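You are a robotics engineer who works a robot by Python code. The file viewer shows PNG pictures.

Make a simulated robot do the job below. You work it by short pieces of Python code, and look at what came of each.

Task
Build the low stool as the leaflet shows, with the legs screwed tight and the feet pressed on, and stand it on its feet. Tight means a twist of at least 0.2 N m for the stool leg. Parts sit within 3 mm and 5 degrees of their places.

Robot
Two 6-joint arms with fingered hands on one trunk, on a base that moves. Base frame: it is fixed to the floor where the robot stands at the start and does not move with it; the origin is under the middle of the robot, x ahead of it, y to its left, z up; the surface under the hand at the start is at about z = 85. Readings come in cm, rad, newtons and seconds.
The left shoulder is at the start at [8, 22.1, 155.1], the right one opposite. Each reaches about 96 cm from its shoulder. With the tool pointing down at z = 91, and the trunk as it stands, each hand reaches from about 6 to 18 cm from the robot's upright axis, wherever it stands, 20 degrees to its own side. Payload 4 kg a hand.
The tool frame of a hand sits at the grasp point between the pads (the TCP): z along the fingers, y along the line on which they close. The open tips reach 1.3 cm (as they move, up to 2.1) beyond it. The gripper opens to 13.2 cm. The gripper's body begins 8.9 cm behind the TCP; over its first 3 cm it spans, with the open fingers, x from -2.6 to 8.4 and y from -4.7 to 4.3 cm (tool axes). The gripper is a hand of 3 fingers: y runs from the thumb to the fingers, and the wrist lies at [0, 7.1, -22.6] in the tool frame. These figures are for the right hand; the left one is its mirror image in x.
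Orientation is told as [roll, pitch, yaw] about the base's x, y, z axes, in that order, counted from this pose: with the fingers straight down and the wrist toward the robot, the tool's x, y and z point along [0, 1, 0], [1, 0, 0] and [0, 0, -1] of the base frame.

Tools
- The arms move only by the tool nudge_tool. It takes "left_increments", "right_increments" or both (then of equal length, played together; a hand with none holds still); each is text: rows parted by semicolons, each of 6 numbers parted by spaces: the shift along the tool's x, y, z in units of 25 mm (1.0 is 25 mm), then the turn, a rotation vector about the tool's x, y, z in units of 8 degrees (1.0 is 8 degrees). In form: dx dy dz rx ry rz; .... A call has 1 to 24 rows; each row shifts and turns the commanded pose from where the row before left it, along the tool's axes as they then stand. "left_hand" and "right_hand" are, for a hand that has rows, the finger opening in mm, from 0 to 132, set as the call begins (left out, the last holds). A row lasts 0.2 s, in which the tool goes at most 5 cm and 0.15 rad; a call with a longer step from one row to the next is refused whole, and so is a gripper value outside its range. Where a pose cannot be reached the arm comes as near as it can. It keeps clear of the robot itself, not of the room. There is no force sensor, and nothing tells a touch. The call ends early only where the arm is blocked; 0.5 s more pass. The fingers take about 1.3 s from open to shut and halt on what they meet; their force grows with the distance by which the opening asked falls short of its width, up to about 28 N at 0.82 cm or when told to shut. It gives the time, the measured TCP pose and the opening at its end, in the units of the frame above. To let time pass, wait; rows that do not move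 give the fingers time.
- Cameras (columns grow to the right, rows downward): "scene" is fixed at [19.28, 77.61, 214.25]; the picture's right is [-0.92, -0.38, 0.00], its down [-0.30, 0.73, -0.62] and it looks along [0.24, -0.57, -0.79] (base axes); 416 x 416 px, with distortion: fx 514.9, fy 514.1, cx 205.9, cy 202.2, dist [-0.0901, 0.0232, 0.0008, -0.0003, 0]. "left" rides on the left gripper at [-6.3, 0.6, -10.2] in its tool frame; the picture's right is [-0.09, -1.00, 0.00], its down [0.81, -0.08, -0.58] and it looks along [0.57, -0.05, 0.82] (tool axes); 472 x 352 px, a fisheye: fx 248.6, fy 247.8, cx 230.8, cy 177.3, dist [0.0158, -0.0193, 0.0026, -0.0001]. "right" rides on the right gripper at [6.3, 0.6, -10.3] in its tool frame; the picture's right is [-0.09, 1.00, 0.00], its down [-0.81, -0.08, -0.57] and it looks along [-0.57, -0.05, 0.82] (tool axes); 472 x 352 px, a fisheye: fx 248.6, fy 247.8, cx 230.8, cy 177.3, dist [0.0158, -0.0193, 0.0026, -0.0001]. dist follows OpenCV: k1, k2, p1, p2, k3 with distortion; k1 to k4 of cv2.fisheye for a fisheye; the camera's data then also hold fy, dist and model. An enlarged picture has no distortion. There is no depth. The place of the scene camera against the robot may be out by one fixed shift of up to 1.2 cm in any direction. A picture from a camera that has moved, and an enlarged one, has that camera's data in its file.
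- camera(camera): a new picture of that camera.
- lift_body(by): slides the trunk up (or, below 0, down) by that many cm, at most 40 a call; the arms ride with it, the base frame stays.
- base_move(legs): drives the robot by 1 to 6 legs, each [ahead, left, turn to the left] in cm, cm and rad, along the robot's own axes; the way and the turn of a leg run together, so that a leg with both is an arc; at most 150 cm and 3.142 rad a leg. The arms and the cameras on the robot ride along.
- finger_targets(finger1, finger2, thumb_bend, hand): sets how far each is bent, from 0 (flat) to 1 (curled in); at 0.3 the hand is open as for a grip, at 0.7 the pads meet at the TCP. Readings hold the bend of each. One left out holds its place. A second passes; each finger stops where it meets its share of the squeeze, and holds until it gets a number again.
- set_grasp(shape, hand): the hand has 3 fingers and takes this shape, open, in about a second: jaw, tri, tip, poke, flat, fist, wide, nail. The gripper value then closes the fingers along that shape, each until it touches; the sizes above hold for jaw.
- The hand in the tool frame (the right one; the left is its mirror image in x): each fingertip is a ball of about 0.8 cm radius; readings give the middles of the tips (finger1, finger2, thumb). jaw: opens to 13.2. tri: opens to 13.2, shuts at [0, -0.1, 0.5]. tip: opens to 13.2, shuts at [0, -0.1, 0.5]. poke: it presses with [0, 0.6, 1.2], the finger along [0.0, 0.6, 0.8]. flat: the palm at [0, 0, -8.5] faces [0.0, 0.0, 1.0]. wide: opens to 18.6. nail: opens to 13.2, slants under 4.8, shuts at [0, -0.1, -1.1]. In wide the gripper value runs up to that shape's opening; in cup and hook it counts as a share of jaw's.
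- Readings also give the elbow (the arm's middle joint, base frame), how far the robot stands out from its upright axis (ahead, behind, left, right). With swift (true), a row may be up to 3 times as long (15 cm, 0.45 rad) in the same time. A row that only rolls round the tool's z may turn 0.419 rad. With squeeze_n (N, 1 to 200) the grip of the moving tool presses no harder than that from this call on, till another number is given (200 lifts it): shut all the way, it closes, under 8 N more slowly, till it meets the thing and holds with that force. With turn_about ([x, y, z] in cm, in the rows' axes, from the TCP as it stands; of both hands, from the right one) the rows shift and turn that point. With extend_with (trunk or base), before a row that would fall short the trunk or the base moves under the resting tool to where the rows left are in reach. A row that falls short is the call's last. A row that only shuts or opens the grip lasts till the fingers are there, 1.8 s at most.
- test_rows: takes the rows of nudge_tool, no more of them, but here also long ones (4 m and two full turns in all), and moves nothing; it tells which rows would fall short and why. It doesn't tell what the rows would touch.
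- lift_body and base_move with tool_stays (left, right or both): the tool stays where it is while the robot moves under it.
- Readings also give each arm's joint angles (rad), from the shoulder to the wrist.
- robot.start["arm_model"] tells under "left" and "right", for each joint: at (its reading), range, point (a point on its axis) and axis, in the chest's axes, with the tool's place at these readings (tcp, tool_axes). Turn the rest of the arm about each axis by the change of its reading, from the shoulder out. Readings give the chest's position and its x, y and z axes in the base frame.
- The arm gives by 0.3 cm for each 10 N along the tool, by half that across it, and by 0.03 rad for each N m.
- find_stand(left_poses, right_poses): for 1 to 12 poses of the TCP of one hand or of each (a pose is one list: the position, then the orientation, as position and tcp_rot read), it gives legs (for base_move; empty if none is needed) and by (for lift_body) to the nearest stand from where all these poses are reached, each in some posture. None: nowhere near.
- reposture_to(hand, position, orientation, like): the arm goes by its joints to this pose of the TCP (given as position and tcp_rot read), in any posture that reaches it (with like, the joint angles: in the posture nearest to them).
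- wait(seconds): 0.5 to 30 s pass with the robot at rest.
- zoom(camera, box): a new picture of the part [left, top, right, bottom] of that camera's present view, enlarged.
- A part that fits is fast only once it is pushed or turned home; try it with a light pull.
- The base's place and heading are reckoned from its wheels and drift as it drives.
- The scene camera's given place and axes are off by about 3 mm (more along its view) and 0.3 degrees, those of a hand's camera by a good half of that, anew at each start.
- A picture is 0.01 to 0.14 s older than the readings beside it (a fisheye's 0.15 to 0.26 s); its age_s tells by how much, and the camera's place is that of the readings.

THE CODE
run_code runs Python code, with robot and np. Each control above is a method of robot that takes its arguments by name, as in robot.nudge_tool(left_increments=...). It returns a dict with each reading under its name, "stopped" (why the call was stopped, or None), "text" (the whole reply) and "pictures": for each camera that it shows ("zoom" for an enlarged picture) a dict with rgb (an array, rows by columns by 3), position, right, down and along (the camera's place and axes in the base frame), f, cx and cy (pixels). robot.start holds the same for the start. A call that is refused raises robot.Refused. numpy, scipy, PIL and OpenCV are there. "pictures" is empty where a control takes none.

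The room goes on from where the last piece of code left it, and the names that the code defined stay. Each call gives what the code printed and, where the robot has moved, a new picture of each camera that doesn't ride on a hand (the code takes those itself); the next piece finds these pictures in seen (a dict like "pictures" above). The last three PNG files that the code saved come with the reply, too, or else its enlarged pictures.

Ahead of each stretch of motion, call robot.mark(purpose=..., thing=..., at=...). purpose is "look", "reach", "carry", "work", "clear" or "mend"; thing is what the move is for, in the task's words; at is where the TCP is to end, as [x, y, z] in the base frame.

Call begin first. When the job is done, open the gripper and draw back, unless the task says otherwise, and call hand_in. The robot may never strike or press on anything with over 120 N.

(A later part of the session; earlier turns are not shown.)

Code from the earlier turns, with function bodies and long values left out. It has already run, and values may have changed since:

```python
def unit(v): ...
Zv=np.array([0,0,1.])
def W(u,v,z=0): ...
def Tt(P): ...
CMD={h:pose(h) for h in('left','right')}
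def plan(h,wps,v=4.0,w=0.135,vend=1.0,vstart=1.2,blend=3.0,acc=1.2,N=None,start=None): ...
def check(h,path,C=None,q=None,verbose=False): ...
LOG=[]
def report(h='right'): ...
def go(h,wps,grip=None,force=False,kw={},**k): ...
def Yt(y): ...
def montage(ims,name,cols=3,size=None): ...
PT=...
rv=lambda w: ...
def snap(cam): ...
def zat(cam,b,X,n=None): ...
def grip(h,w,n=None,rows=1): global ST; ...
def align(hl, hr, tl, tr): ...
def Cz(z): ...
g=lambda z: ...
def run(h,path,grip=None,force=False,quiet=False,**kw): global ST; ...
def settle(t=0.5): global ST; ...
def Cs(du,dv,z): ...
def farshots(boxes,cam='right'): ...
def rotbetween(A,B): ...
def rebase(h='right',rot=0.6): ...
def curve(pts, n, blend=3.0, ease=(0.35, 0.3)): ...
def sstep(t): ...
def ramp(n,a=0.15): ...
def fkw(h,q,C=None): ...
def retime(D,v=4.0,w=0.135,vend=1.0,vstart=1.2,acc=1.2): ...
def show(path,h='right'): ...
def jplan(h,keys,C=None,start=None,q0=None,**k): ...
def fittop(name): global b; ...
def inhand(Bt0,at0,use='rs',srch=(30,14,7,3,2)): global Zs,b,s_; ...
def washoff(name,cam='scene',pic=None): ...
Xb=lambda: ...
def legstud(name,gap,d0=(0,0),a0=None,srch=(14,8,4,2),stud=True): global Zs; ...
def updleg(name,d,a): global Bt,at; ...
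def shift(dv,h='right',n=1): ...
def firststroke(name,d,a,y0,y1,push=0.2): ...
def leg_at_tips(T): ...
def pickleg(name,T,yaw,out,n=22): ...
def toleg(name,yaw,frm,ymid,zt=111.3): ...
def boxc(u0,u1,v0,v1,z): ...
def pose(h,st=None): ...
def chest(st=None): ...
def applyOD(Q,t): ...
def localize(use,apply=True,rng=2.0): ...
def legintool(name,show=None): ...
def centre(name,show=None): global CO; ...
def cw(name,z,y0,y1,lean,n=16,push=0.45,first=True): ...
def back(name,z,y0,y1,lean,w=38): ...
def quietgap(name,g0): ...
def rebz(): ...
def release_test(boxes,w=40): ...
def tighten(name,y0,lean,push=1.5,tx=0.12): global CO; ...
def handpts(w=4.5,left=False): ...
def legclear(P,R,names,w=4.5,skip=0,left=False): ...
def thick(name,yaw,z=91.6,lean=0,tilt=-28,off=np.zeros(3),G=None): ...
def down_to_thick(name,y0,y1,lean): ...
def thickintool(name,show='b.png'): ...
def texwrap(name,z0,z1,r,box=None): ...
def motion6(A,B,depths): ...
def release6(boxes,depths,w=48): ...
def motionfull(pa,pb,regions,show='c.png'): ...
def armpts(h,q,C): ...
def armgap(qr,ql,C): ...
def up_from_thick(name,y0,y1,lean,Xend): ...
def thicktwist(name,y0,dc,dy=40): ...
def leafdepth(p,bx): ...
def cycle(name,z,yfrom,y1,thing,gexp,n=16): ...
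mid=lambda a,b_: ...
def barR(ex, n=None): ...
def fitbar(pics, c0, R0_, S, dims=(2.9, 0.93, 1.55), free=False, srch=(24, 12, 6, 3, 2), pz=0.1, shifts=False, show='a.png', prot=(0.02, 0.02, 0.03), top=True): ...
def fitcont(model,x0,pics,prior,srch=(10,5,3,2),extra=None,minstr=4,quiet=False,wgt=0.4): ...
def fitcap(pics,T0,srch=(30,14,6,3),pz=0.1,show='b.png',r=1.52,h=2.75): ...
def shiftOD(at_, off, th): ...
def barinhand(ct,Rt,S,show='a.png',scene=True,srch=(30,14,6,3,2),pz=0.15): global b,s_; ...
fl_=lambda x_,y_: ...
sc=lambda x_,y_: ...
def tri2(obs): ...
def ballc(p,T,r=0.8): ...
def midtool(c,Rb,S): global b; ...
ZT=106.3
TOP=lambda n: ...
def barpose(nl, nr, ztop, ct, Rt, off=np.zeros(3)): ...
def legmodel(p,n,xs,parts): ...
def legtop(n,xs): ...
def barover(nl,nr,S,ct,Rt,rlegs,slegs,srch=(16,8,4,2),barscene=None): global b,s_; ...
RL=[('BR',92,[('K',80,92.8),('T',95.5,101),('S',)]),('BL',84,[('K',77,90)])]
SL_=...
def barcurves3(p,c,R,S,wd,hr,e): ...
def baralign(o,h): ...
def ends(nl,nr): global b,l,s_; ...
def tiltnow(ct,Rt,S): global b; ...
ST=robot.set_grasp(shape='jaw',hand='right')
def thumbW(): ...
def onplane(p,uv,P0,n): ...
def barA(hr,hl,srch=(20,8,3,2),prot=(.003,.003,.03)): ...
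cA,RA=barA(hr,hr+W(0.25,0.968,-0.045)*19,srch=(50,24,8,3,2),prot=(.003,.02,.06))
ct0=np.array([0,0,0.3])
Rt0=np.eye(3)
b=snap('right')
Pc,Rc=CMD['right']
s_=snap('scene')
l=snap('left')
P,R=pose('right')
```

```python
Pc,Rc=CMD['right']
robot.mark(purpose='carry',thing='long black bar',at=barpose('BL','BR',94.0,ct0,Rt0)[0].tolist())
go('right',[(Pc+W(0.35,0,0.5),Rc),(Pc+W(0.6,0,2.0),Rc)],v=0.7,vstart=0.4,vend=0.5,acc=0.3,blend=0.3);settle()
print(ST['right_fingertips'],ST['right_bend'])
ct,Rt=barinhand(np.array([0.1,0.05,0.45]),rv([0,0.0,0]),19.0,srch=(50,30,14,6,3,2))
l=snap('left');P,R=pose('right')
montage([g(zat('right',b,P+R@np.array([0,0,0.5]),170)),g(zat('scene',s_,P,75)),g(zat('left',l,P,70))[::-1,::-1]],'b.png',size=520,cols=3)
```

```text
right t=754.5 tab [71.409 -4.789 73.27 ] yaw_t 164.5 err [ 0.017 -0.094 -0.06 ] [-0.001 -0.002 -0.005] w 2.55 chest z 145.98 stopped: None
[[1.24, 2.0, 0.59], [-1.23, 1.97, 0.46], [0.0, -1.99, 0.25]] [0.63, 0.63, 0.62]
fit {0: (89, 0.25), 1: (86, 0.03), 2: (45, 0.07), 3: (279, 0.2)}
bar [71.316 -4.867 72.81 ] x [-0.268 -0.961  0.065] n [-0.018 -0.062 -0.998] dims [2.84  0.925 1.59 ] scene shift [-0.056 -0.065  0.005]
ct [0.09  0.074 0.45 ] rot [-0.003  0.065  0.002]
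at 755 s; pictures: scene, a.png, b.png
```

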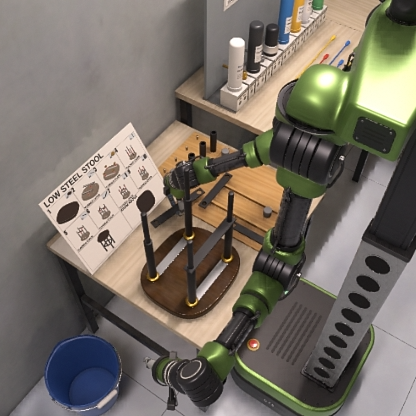

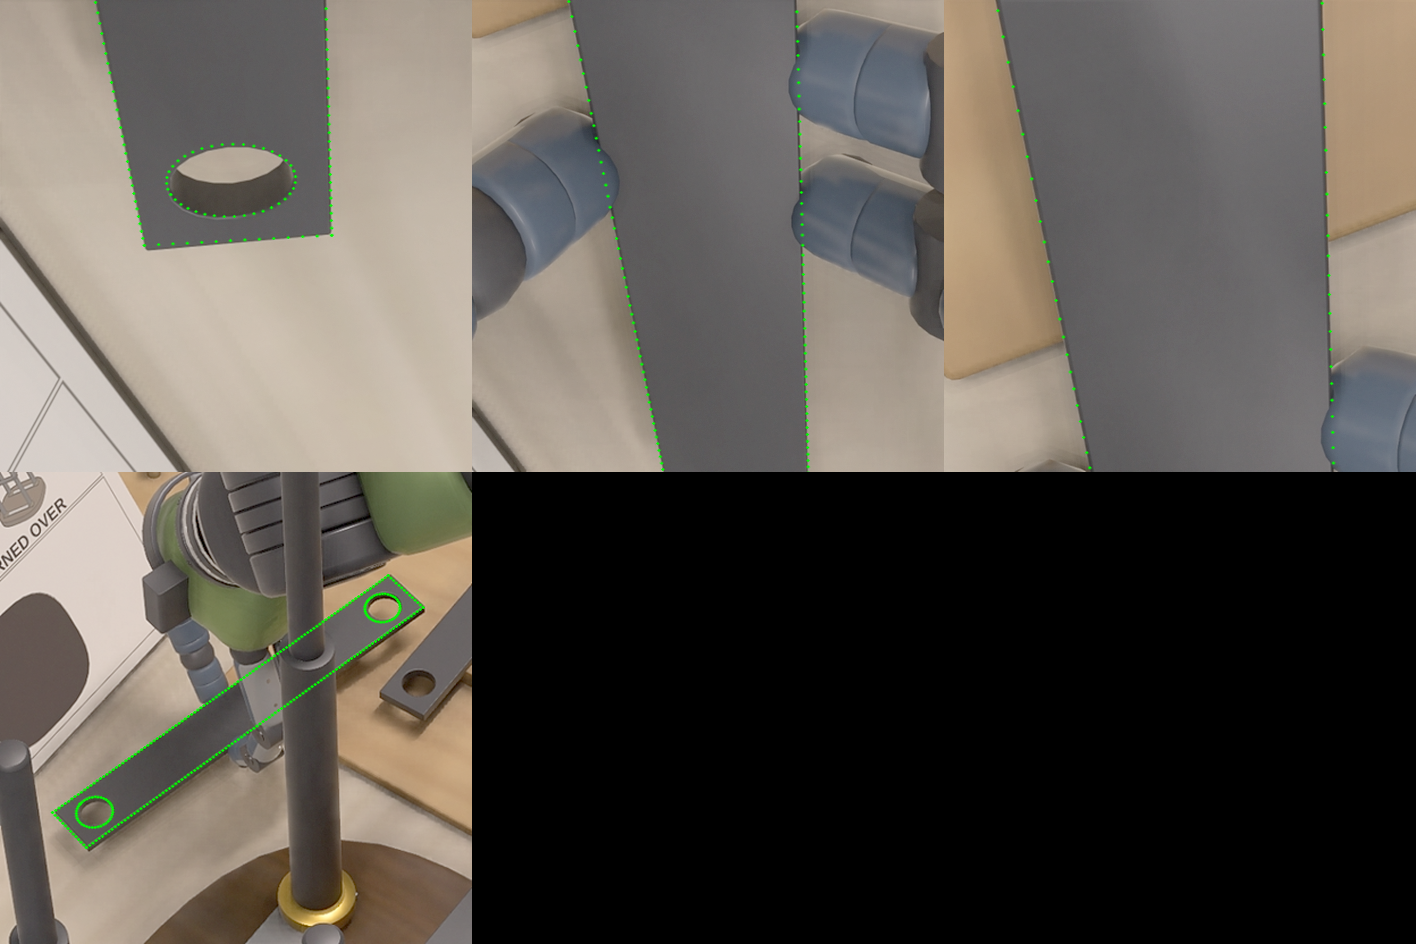

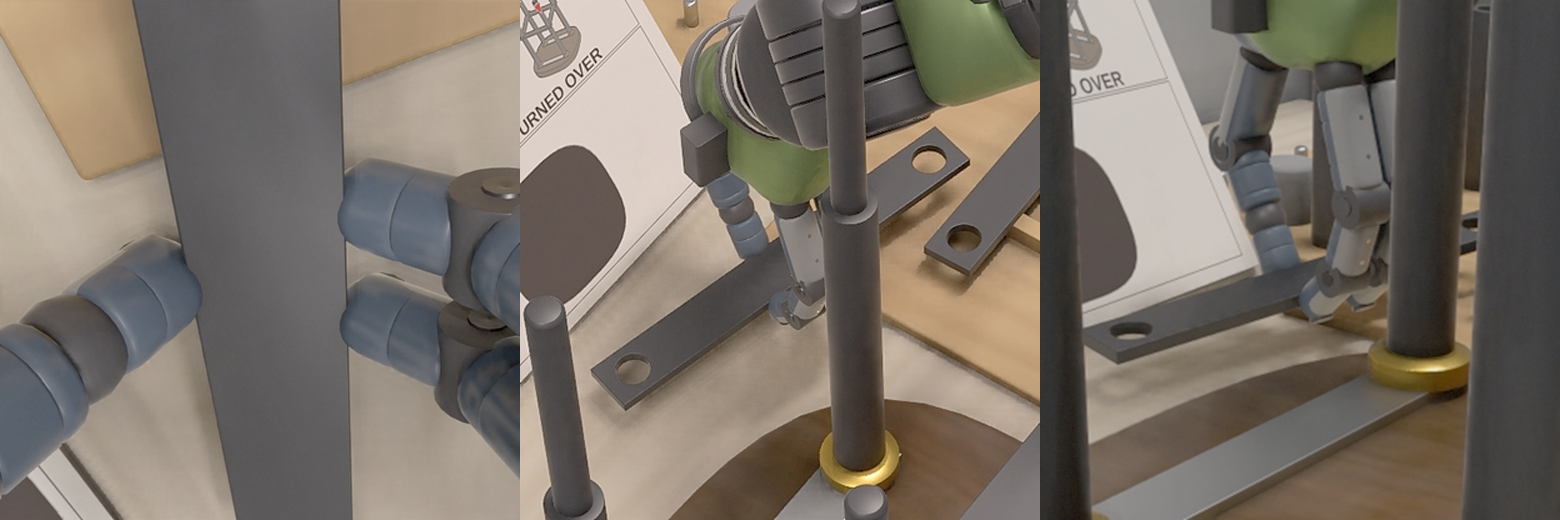

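```python
settle(2.0);print(ST['right_fingertips'])
ct,Rt=barinhand(ct,Rt,19.0,show=None)
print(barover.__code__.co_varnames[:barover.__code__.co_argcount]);print(RL,SL_)
import dis
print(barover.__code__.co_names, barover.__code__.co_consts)
```

```text
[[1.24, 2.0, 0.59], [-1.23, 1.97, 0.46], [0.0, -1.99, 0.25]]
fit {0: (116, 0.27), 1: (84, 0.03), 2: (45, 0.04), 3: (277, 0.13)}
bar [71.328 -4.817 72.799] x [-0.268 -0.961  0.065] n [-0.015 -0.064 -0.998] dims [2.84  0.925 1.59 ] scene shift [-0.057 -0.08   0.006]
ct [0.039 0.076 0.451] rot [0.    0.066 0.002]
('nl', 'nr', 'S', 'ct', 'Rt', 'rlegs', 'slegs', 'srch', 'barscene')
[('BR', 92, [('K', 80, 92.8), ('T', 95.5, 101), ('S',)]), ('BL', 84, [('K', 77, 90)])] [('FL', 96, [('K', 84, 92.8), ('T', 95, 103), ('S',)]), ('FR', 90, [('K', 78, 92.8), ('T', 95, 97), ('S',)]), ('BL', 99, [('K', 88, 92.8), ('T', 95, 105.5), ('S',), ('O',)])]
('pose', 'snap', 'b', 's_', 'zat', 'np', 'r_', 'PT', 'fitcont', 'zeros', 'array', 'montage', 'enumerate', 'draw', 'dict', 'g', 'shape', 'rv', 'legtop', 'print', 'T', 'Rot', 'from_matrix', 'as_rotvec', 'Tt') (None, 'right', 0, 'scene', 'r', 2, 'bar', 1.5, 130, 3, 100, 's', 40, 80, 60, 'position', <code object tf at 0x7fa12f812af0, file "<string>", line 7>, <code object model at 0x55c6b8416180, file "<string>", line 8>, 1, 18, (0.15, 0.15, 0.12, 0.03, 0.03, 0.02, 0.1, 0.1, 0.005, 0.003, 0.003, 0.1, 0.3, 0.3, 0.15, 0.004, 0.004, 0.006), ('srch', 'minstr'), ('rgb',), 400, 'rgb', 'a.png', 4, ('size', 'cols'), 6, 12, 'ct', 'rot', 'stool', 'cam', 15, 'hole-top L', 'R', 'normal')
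at 757 s; pictures: scene, 2202_zoom.png, 2203_zoom.png, 2204_zoom.png
```

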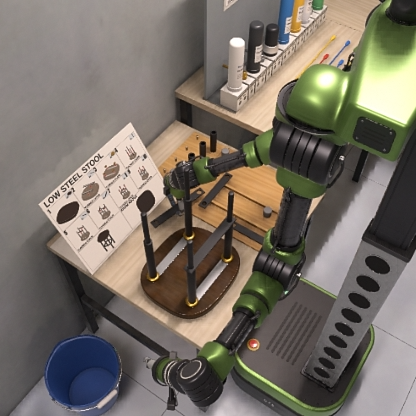

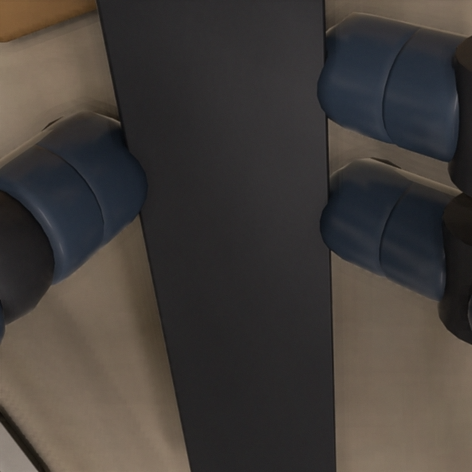

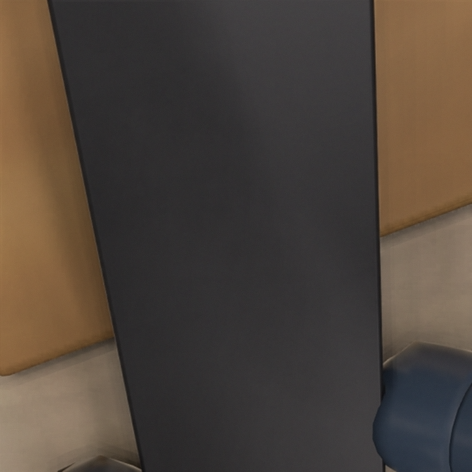

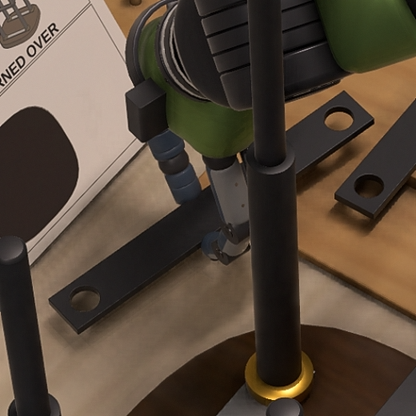

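```python
Pc,Rc=CMD['right']
Rv=barR(unit((PT['BR']-PT['BL'])*[1,1,0]));Pv=np.r_[mid('BL','BR')[:2],ZT+2.3]-Rv@ct
wps=[(Pc+W(0.6,-0.3,8),Rc),(Pc+W(0.3,0.5,24),Rc),(W(70,2,110.5),Yt(172)),(Pv+W(1.5,-1.5,1.6),Rv),(Pv,Rv)]
path=plan('right',wps,v=2.8,vstart=0.7,vend=0.6,acc=0.5,blend=3)
def barclear(P,R,S=19.0):
    xs=np.linspace(-S/2-1.6,S/2+1.6,24);X=np.array([P+R@(ct+Rt@np.array([x,y,0.58])) for x in xs for y in(-1.42,0,1.42)]);o=9
    for n in PT:
        dz=np.maximum(0,X[:,2]-106.3);dh=np.maximum(np.linalg.norm(X[:,:2]-PT[n][:2],axis=1)-np.where(X[:,2]<93.4,1.24,0.79),0);o=min(o,np.hypot(dz,dh).min())
    return round(o,1)
cl=[(min(legclear(p,r,list(PT),w=2.8).values()),barclear(p,r)) for p,r in path];print(cl,check('right',path)[:2])
if min(c[0] for c in cl)>0.6 and min(c[1] for c in cl)>0.9:
    run('right',path);settle();print(ST['right_fingertips'])
    b=snap('right');s_=snap('scene');l=snap('left')
    montage([g(b),g(zat('scene',s_,Pv-Zv*6,130)),g(l)],'b.png',size=600,cols=3)
```

```text
[(-2.4, np.float64(0.0)), (-2.4, np.float64(0.0)), (-2.4, np.float64(0.0)), (-2.4, np.float64(0.0)), (-2.4, np.float64(0.0)), (-2.4, np.float64(0.0)), (-2.2, np.float64(0.0)), (-2.1, np.float64(0.0)), (-1.9, np.float64(0.0)), (-0.7, np.float64(0.0)), (2.1, np.float64(0.0)), (4.8, np.float64(0.0)), (5.1, np.float64(0.0)), (5.0, np.float64(0.4)), (5.6, np.float64(3.0)), (4.9, np.float64(5.2)), (4.0, np.float64(4.8)), (4.3, np.float64(3.9)), (5.3, np.float64(2.7)), (6.3, np.float64(2.2)), (6.8, np.float64(1.6)), (7.1, np.float64(1.1))] (0.291, 0.12)
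at 757 s; pictures: none, as the robot has not moved
```

```python
print({k:Tt(v) for k,v in PT.items()});L4=['FL','BL','BR','FR']
def barclear(P,R,S=19.0):
    xs=np.linspace(-S/2-1.6,S/2+1.6,24);X=np.array([P+R@(ct+Rt@np.array([x,y,0.58])) for x in xs for y in(-1.42,0,1.42)]);o=9
    for n in L4:
        dz=np.maximum(0,X[:,2]-106.3);dh=np.maximum(np.linalg.norm(X[:,:2]-PT[n][:2],axis=1)-np.where(X[:,2]<93.4,1.24,0.79),0);o=min(o,np.hypot(dz,dh).min())
    return round(float(o),1)
cl=[(min(legclear(p,r,L4,w=2.8).values()),barclear(p,r)) for p,r in path];print(cl)
```

```text
{'S1l': array([ 58.04 , -11.563,  72.4  ]), 'S1r': array([ 56.701, -30.435,  72.392]), 'Bl': array([ 65.136, -11.732,  72.397]), 'Br': array([ 64.838, -26.827,  72.411]), 'Al': array([ 70.24 , -11.322,  71.188]), 'Ar': array([ 70.183, -30.342,  71.151]), 'Cl': array([ 50.744, -15.14 ,  73.277]), 'Cr': array([ 50.72 , -34.106,  71.303]), 'S2l': array([ 39.792, -19.012,  72.732]), 'S2r': array([ 39.714, -37.945,  71.293]), 'Db': array([ 51.985, -10.442,  71.193]), 'Df': array([ 36.949, -10.339,  71.207]), 'FL': array([46.108, 22.224, 75.847]), 'BL': array([61.157, 21.999, 75.817]), 'BR': array([60.82 ,  3.03 , 75.858]), 'FR': array([45.814,  3.286, 75.831]), 'w1': array([ 65.097, -35.778,  71.664]), 'w2': array([ 57.767, -37.001,  71.616]), 'w3': array([ 44.84 , -36.826,  71.482]), 'w4': array([ 45.603, -27.116,  71.688]), 'f1': array([ 45.033, -20.775,  73.454]), 's1': array([ 77.468, -15.3  ,  80.172]), 's2': array([ 77.35 , -22.215,  80.269]), 's3': array([ 77.236, -29.183,  80.268]), 's4': array([ 77.211, -36.156,  80.189]), 'l1': array([ 85.791, -16.694, 102.632]), 'l2': array([ 85.726, -23.709, 102.621]), 'l3': array([ 85.587, -30.627, 102.633]), 'l4': array([ 85.481, -37.57 , 102.626])}
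[(1.2, 9.0), (1.3, 9.0), (1.5, 9.0), (1.6, 9.0), (1.6, 9.0), (1.8, 9.0), (2.8, 9.0), (4.6, 9.0), (6.8, 9.0), (6.9, 9.0), (6.2, 9.0), (5.5, 8.9), (5.1, 8.2), (5.0, 7.7), (5.6, 7.2), (4.9, 6.2), (4.0, 4.8), (4.3, 3.9), (5.3, 2.7), (6.3, 2.2), (6.8, 1.6), (7.1, 1.1)]
at 757 s; pictures: none, as the robot has not moved
```

```python
run('right',path);settle();print(ST['right_fingertips'])
b=snap('right');s_=snap('scene');l=snap('left')
montage([g(b),g(zat('scene',s_,Pv-Zv*6,130)),g(l)],'b.png',size=600,cols=3)
```

```text
right t=761.8 tab [ 60.981  12.586 109.13 ] yaw_t 178.8 err [-0.084  0.033  0.079] [-0.    -0.001 -0.003] w 2.59 chest z 145.99 stopped: None
[[1.24, 2.0, 0.59], [-1.23, 1.97, 0.46], [-0.06, -2.12, 0.32]]
at 762 s; pictures: scene, b.png
```

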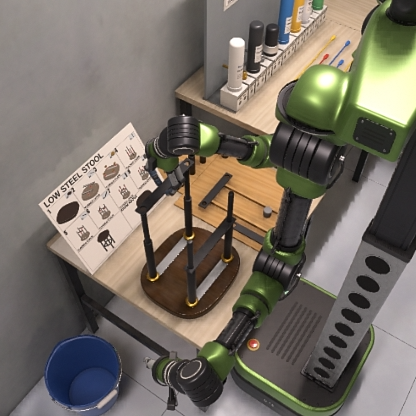

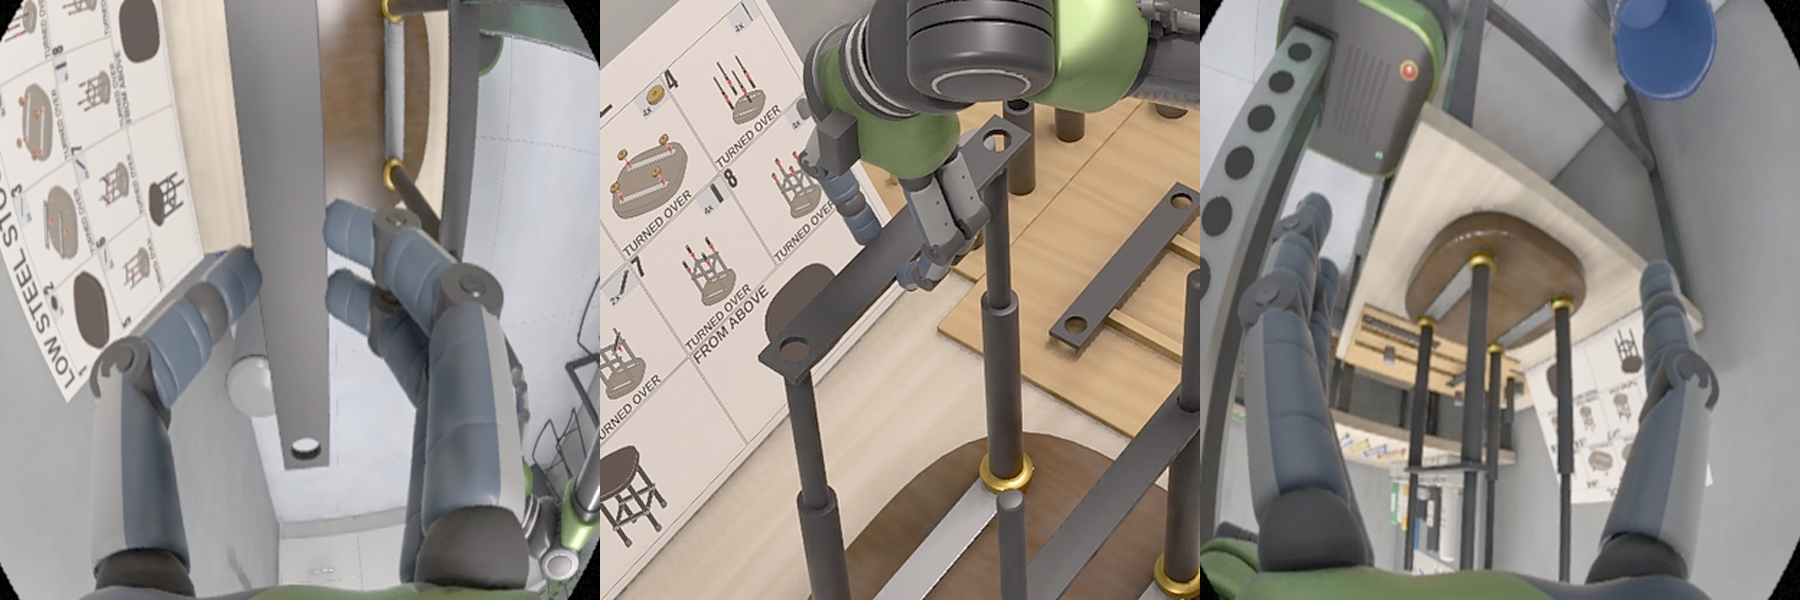

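```python
RL=[('FL',79,[('K',76.5,84)]),('FR',77,[('K',76.2,79)])]
SL_=[('BL',99,[('K',84,92.8),('T',95,104),('S',)]),('BR',99,[('K',84,92.8),('T',95,104.5),('S',)]),('FR',100,[('T',96,105.5),('O',)]),('FL',100,[('T',96,105.5),('O',)])]
o=barover('BL','BR',19.0,ct,Rt,RL,SL_)
print(len(o))
P,R=pose('right');c_=P+R@ct;e_=(R@Rt)[:,0]
montage([g(zat('right',b,c_-e_*9.5,45)),g(zat('scene',s_,c_-e_*9.5-Zv,30)),g(zat('scene',s_,c_+e_*9.5-Zv,30))],'b.png',size=500)
```

```text
fit {0: (87, 0.23), 1: (82, 0.15), 2: (46, 0.18), 3: (181, 0.55), 4: (407, 0.39), 5: (56, 0.18), 6: (60, 0.22), 7: (136, 0.15), 8: (132, 0.22), 9: (87, 0.27), 10: (90, 0.41)}
ct [0.311 0.012 0.627] rot [-0.028  0.031  0.008] stool [ 0.029 -0.056  0.001  0.001 -0.     0.016] cam [-0.008  0.033 -0.103] [-0.004 -0.003  0.001]
hole-top L [ 0.032 -0.124  2.008] R [-0.209 -0.138  2.56 ] normal [-0.028 -0.031 -0.999]
7
at 762 s; pictures: a.png, b.png
```

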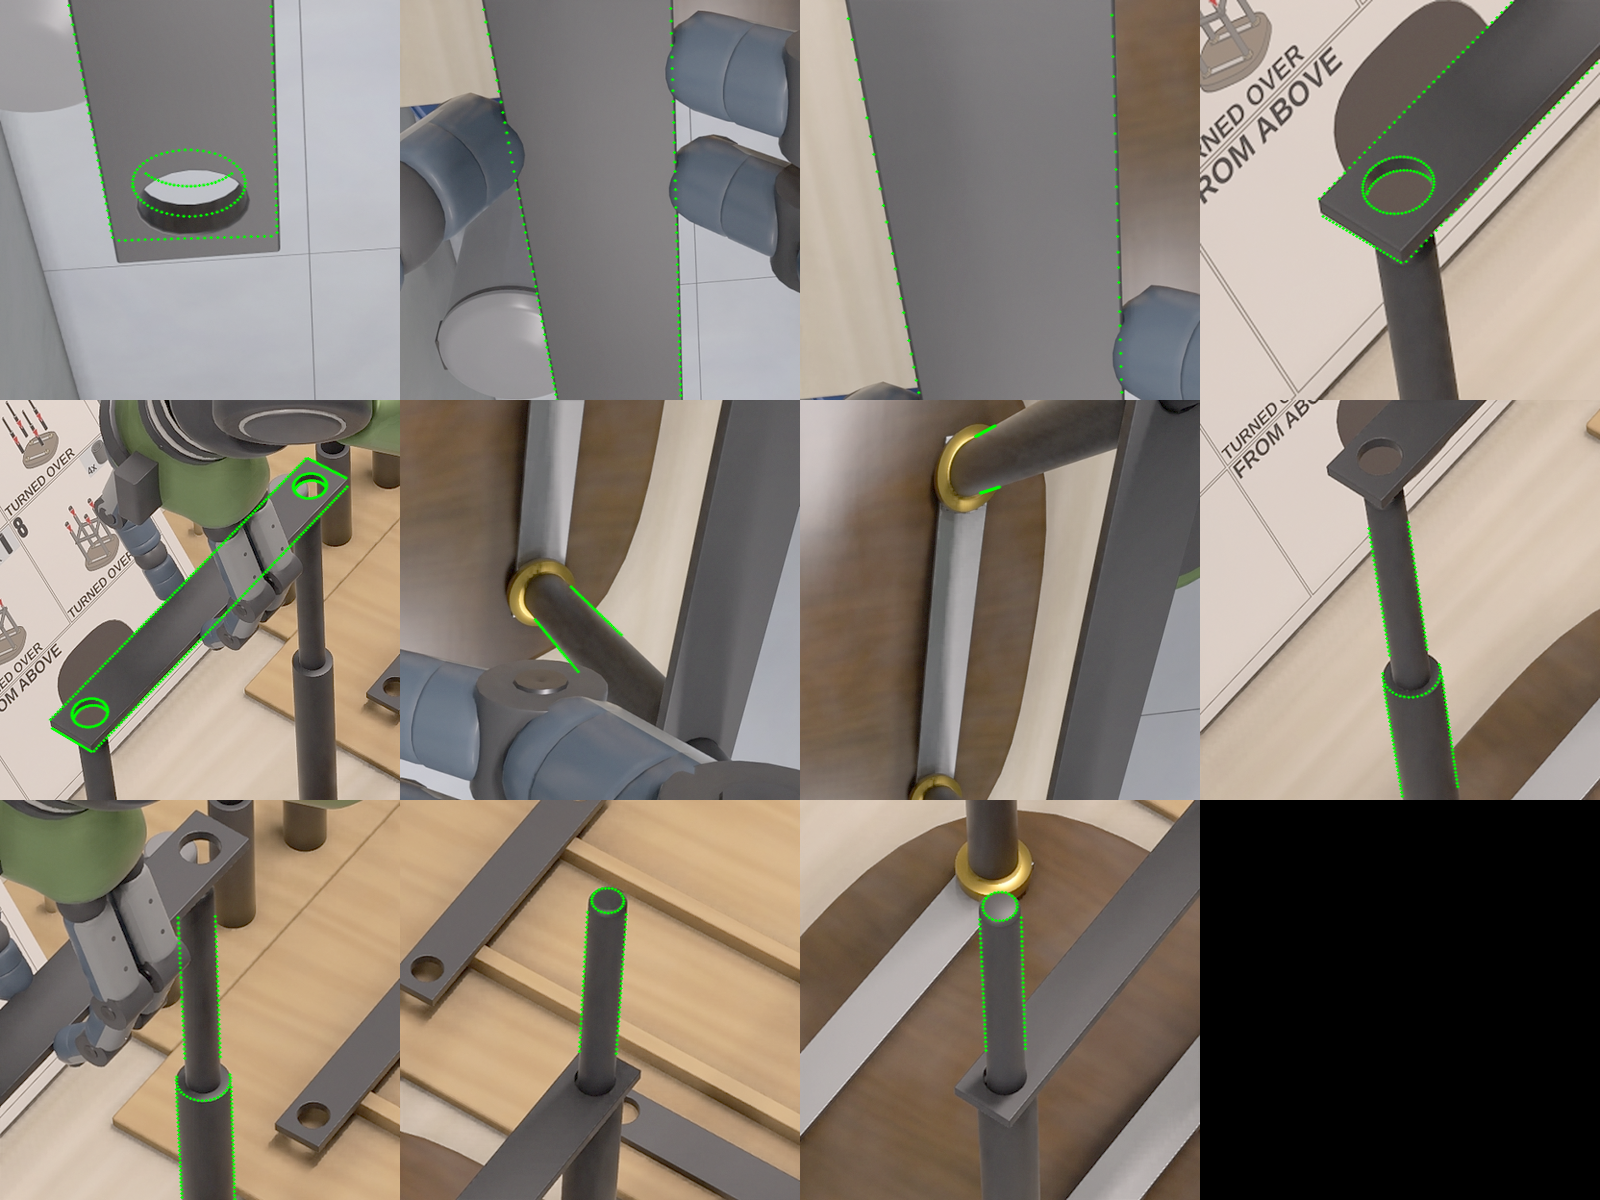

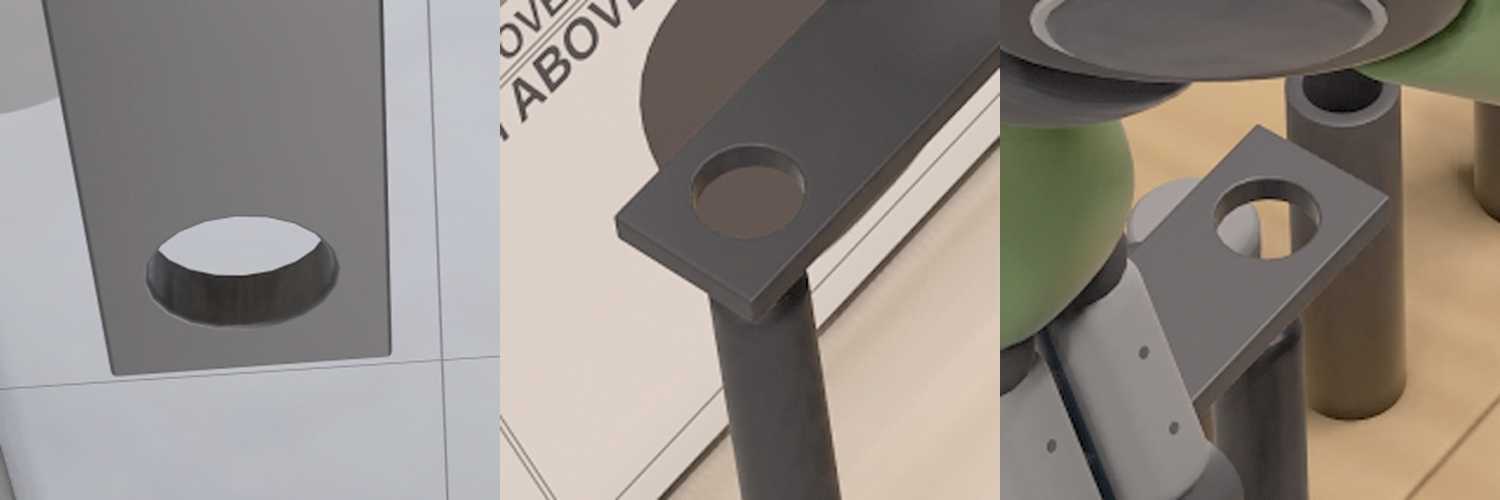

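```python
ct,Rt=barinhand(np.array([0.04,0.05,0.5]),rv([0,0.0,0.005]),19.0,show=None,srch=(40,20,8,3,2))
o=barover('BL','BR',19.0,ct,Rt,RL,SL_,srch=(10,6,3,2))
```

```text
fit {0: (104, 0.35), 1: (81, 0.26), 2: (42, 0.08), 3: (299, 0.17)}
bar [ 60.94   12.454 108.615] x [-0.027 -0.999  0.023] n [-0.023 -0.022 -0.999] dims [2.84  0.925 1.59 ] scene shift [-0.018 -0.139  0.02 ]
ct [0.133 0.039 0.485] rot [-0.024  0.023  0.007]
fit {0: (148, 0.51), 1: (78, 0.24), 2: (46, 0.19), 3: (184, 0.58), 4: (406, 0.4), 5: (56, 0.22), 6: (60, 0.23), 7: (137, 0.07), 8: (133, 0.24), 9: (88, 0.35), 10: (90, 0.34)}
ct [0.136 0.038 0.455] rot [-0.041  0.026  0.007] stool [ 0.021 -0.067  0.001  0.001  0.     0.02 ] cam [ 0.123  0.059 -0.16 ] [-0.005  0.001  0.   ]
hole-top L [-0.102  0.033  2.303] R [-0.313  0.016  2.733] normal [-0.041 -0.025 -0.999]
at 762 s; pictures: a.png
```

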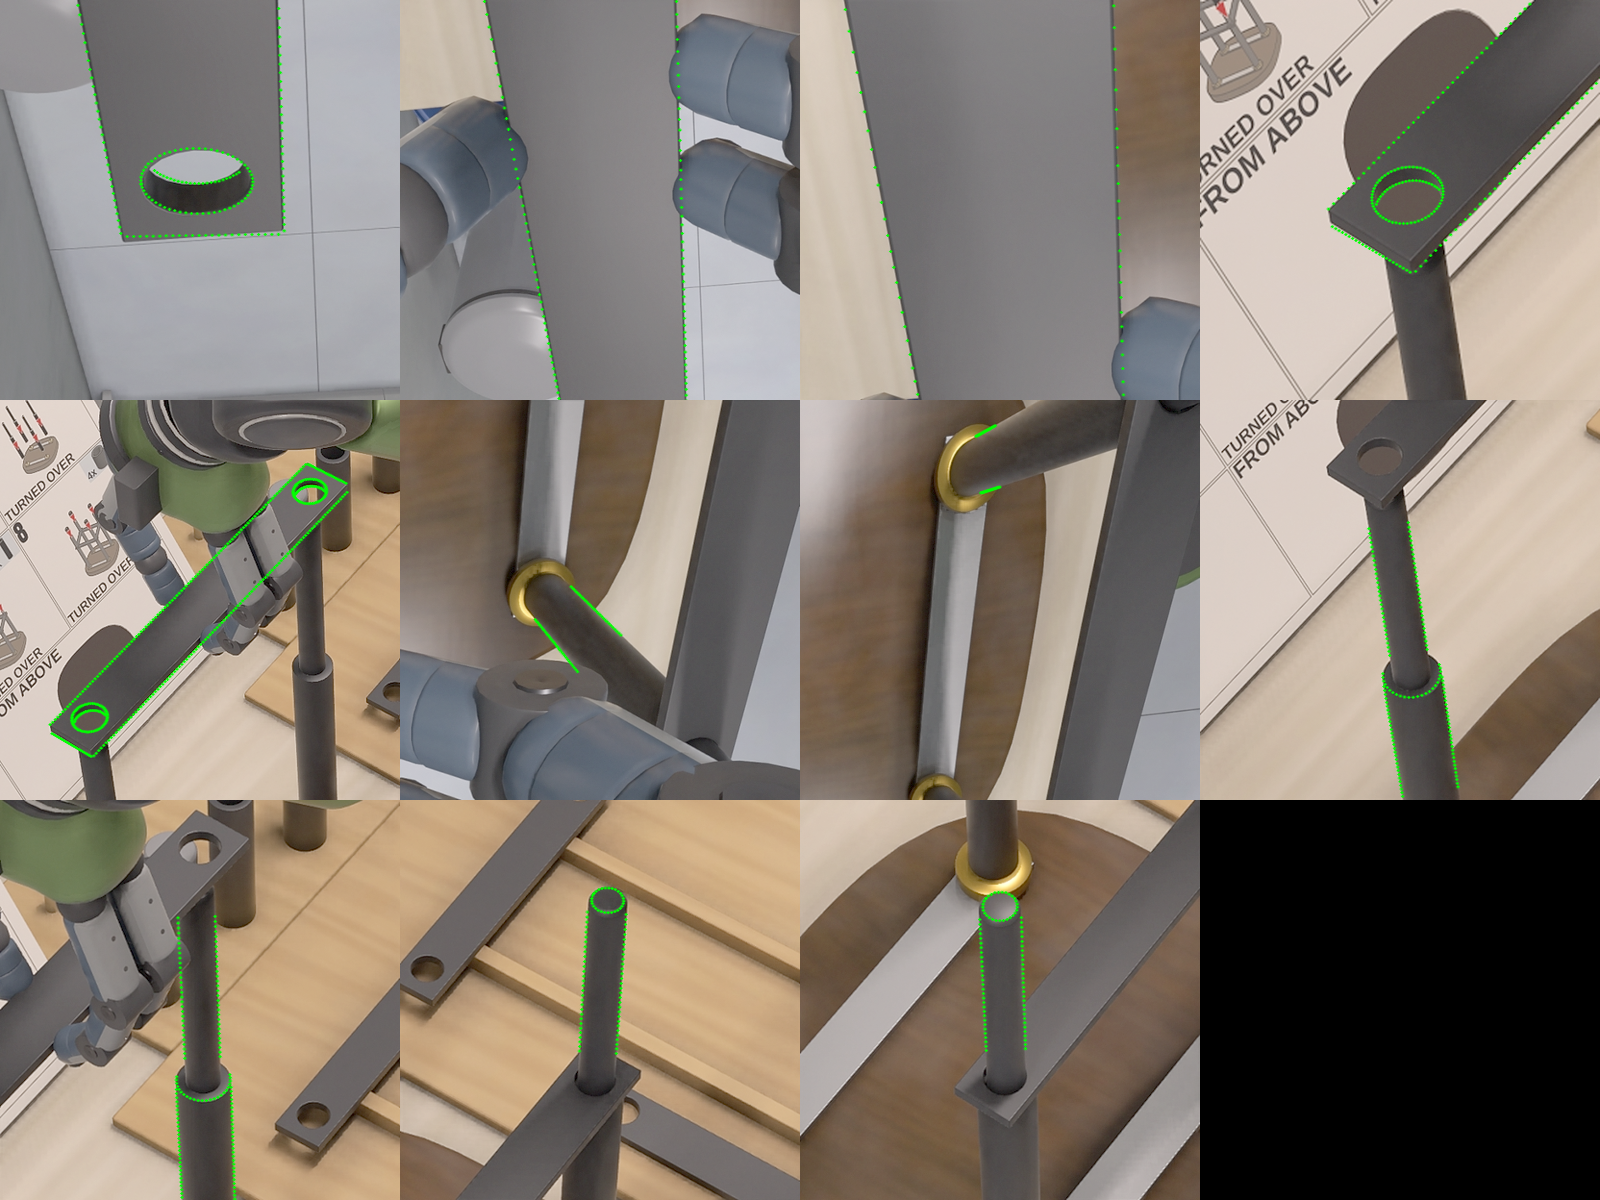

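```python
def flatalign(o,hL):
    hl,hr,tl,tr_=o[:4];e=pose('right')[0]-CMD['right'][0];dz=hL-(hl-tl)[2]
    return align(hl-e,hr-e,np.r_[tl[:2],hl[2]+dz]-e,np.r_[tr_[:2],hr[2]+dz]-e)
print([np.shape(x) for x in o]);ct,Rt=o[4],o[5]
go('right',[flatalign(o,0.85)],v=0.6,vstart=0.5,vend=0.3);settle()
o=barover('BL','BR',19.0,ct,Rt,RL,SL_,srch=(14,6,3,2));ct,Rt=o[4],o[5]
def ends2(nl,nr,S):
    P,R=pose('right');c_=P+R@ct;e_=(R@Rt)[:,0]
    montage([g(zat('right',b,c_-e_*S/2,45)),g(zat('scene',s_,c_-e_*S/2-Zv*0.5,24)),g(zat('scene',s_,c_+e_*S/2-Zv*0.5,24))],'b.png',size=500)
ends2('BL','BR',19.0)
```

```text
[(3,), (3,), (3,), (3,), (3, 3), (3,), (3, 3)]
right t=763.2 tab [ 61.32   12.445 107.51 ] yaw_t 179.3 err [ 0.049 -0.083 -0.089] [-0.001  0.001 -0.006] w 2.59 chest z 145.99 stopped: None
Traceback (most recent call last):
  File "code248", line 6, in <module>
    o=barover('BL','BR',19.0,ct,Rt,RL,SL_,srch=(14,6,3,2));ct,Rt=o[4],o[5]
IndexError: too many indices for array: array is 1-dimensional, but 2 were indexed
at 764 s; pictures: scene
```

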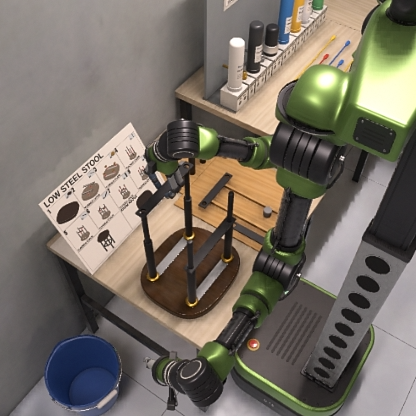

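```python
ct,Rt=o[5],o[6];print(ct)
o=barover('BL','BR',19.0,ct,Rt,RL,SL_,srch=(14,6,3,2));ct,Rt=o[5],o[6]
def ends2(nl,nr,S):
    P,R=pose('right');c_=P+R@ct;e_=(R@Rt)[:,0]
    montage([g(zat('right',b,c_-e_*S/2,45)),g(zat('scene',s_,c_-e_*S/2-Zv*0.5,24)),g(zat('scene',s_,c_+e_*S/2-Zv*0.5,24))],'b.png',size=500)
ends2('BL','BR',19.0)
```

```text
[0.136 0.038 0.455]
fit {0: (132, 0.27), 1: (80, 0.24), 2: (44, 0.23), 3: (182, 0.44), 4: (411, 0.29), 5: (46, 0.19), 6: (60, 0.24), 7: (135, 0.22), 8: (133, 0.25), 9: (88, 0.4), 10: (90, 0.43)}
ct [0.155 0.037 0.431] rot [-0.059  0.018  0.007] stool [ 0.028 -0.071  0.001  0.001 -0.     0.018] cam [ 0.137  0.034 -0.19 ] [-0.004 -0.    -0.   ]
hole-top L [ 0.145 -0.077  0.805] R [ 0.096 -0.101  1.088] normal [-0.06  -0.017 -0.998]
at 764 s; pictures: a.png, b.png
```

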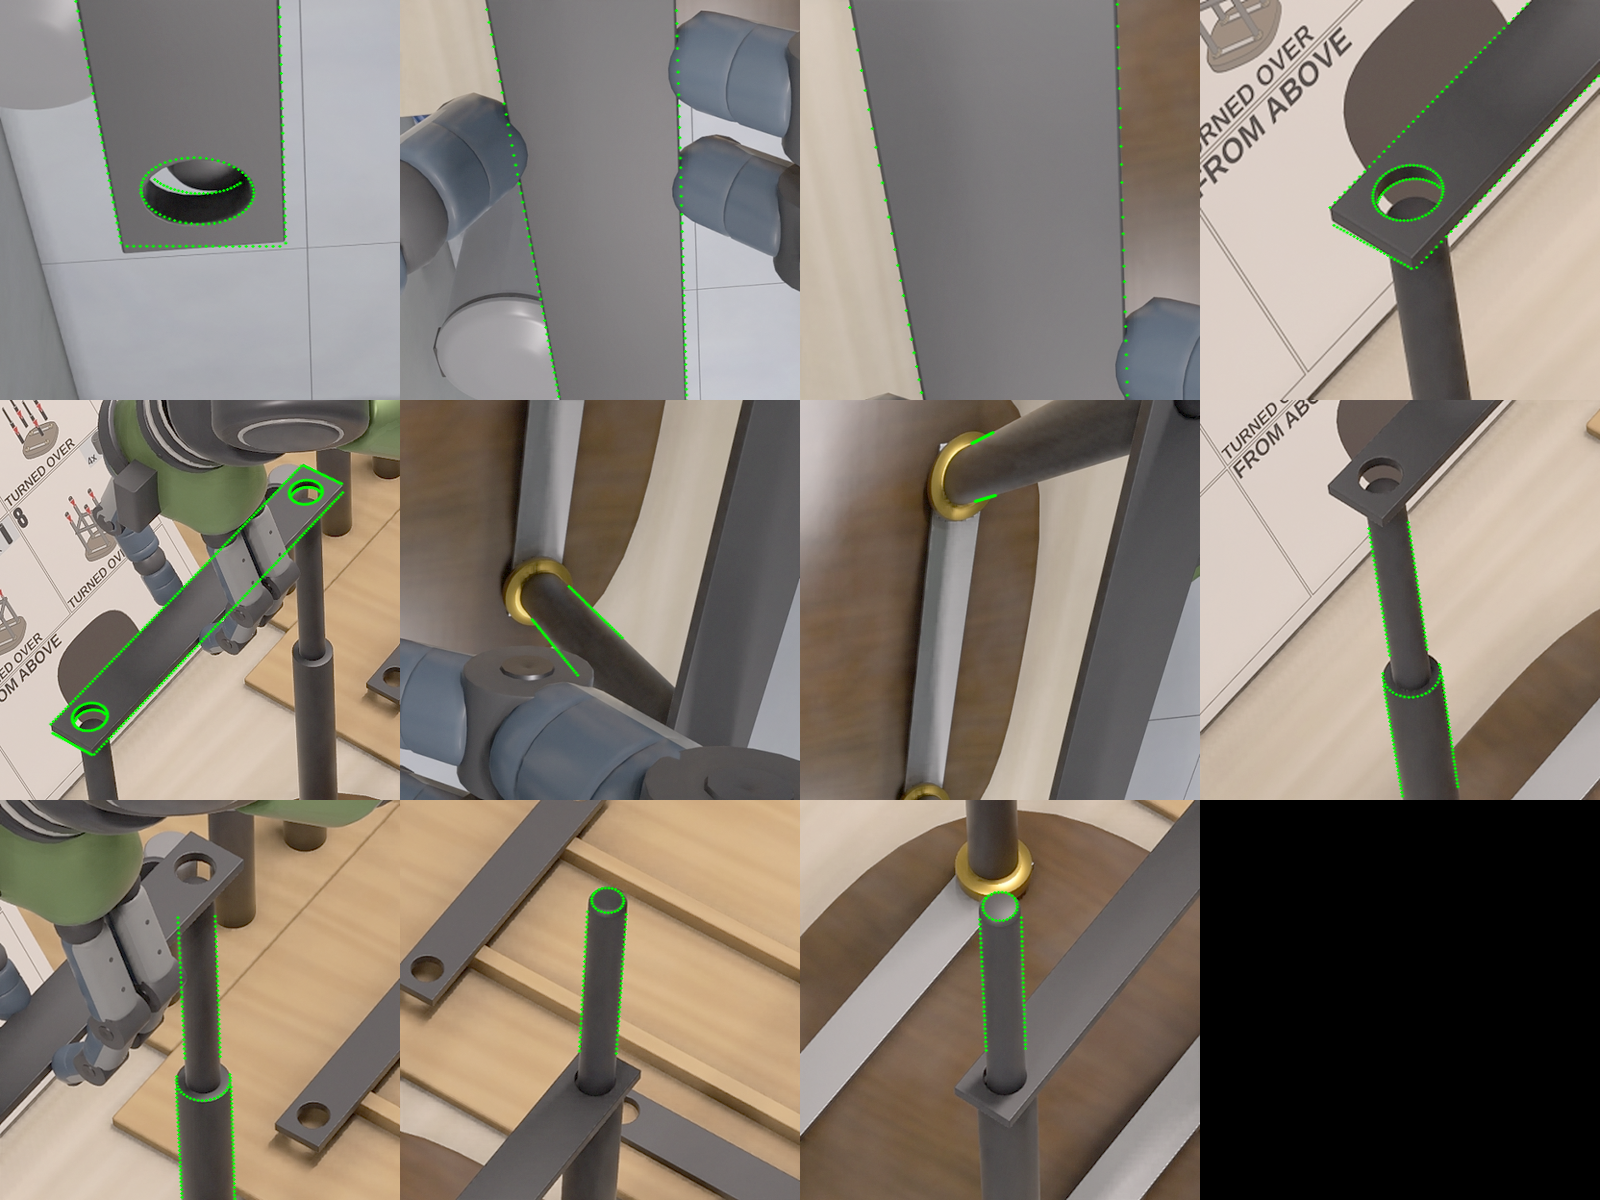

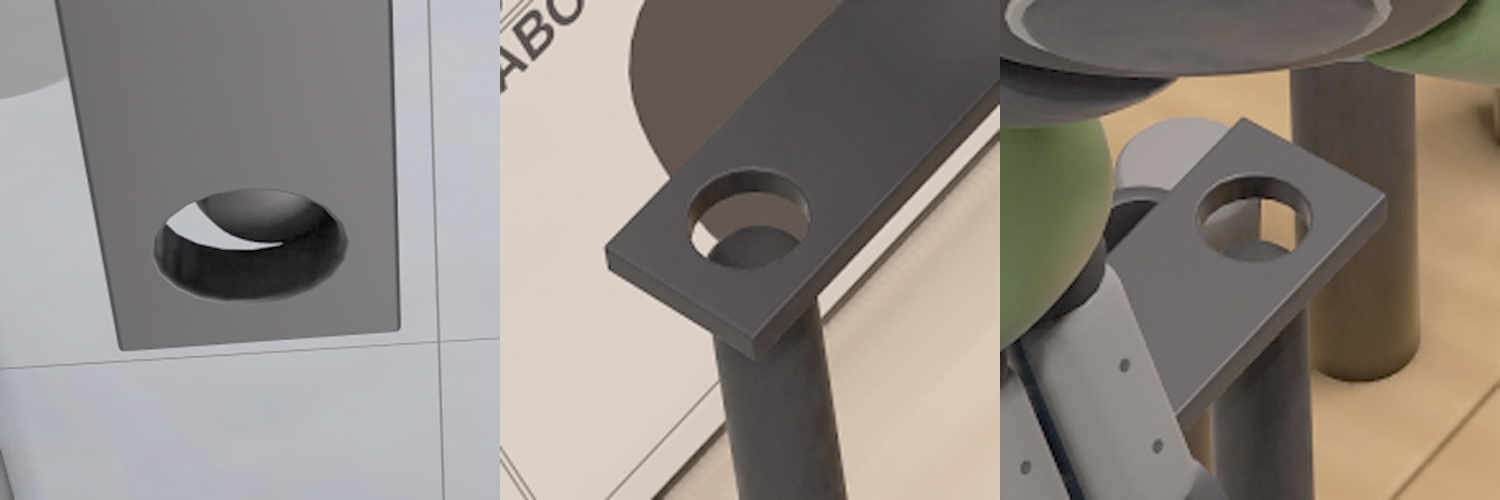

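```python
Pc,Rc=CMD['right'];P1=Pc+W(-0.16,0.11,0)
run('right',[(P1-Zv*0.1,Rc),(P1-Zv*0.15,Rc),(P1-Zv*0.5,Rc),(P1-Zv*0.9,Rc),(P1-Zv*1.3,Rc),(P1-Zv*1.7,Rc)]);settle()
print(ST['right_fingertips']);tiltnow(ct,Rt,19.0);s_=snap('scene');ends2('BL','BR',19.0)
```

```text
right t=765.4 tab [ 61.091  12.6   105.96 ] yaw_t 179.3 err [-0.02  -0.039  0.061] [ 0.     0.001 -0.006] w 2.59 chest z 145.99 stopped: None
[[1.24, 2.0, 0.59], [-1.23, 1.97, 0.46], [-0.06, -2.12, 0.32]]
bar z 105.40 slope 0.012 in tool [0.156 0.016 0.539]
at 766 s; pictures: scene, b.png
```

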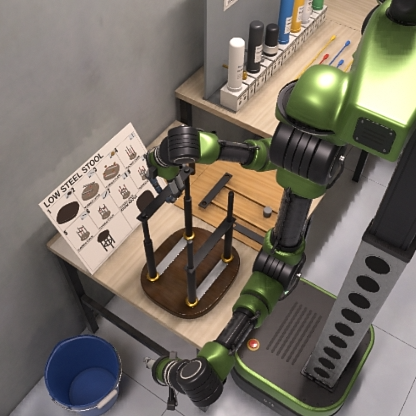

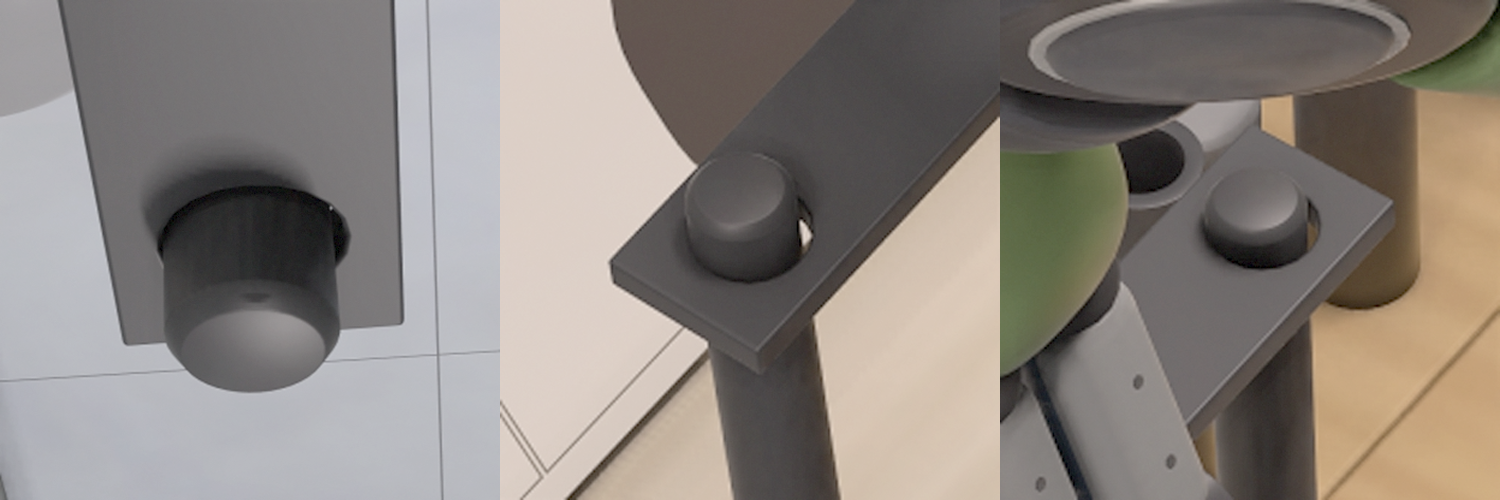

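```python
Pc,Rc=CMD['right'];R2=Rc@rv([0,0.012,0])
go('right',[(Pc+W(0.07,0,-7.0),R2)],v=1.3,vstart=0.5,vend=0.7,acc=0.4);settle()
print(ST['right_fingertips']);tiltnow(ct,Rt,19.0);s_=snap('scene');l=snap('left')
montage([g(zat('scene',s_,W(61,10,101),75)),g(zat('left',l,W(61,6,101),70))[::-1,::-1],g(b)],'b.png',size=520)
```

```text
right t=767.8 tab [61.155 12.542 98.87 ] yaw_t 179.3 err [-0.026 -0.096 -0.029] [ 0.004 -0.003 -0.005] w 2.58 chest z 145.99 stopped: None
[[1.24, 2.0, 0.59], [-1.23, 1.97, 0.46], [-0.06, -2.12, 0.32]]
bar z 98.33 slope 0.011 in tool [0.155 0.012 0.541]
at 768 s; pictures: scene, b.png
```

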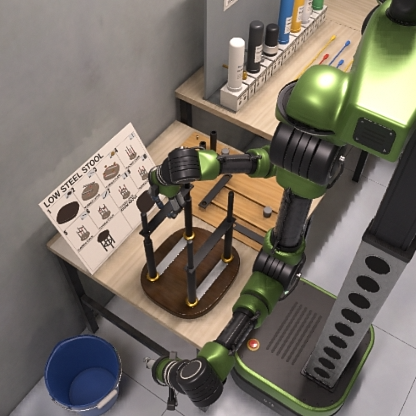

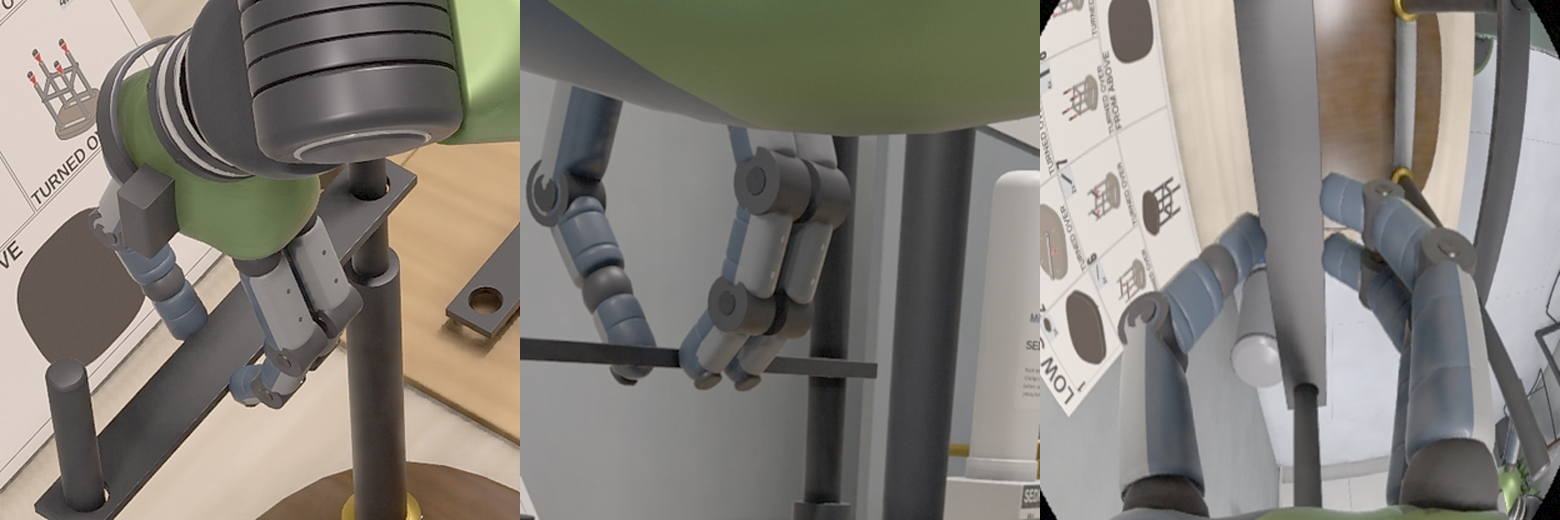

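```python
Pc,Rc=CMD['right']
go('right',[(Pc+W(0,0.05,-4.35),Rc)],v=0.9,vstart=0.5,vend=0.3,acc=0.3);settle()
print(ST['right_fingertips']);tiltnow(ct,Rt,19.0);s_=snap('scene');l=snap('left')
montage([g(zat('scene',s_,W(61,12,95),75)),g(zat('left',l,W(61,12,94),90))[::-1,::-1]],'b.png',size=600,cols=2)
```

```text
right t=769.9 tab [61.209 12.667 94.38 ] yaw_t 179.3 err [ 0.028 -0.022 -0.169] [ 0.002 -0.002 -0.005] w 2.58 chest z 145.99 stopped: None
[[1.24, 2.0, 0.59], [-1.16, 1.86, 0.45], [0.05, -2.07, 0.41]]
bar z 93.81 slope -0.010 in tool [0.154 0.007 0.578]
at 770 s; pictures: scene, b.png
```

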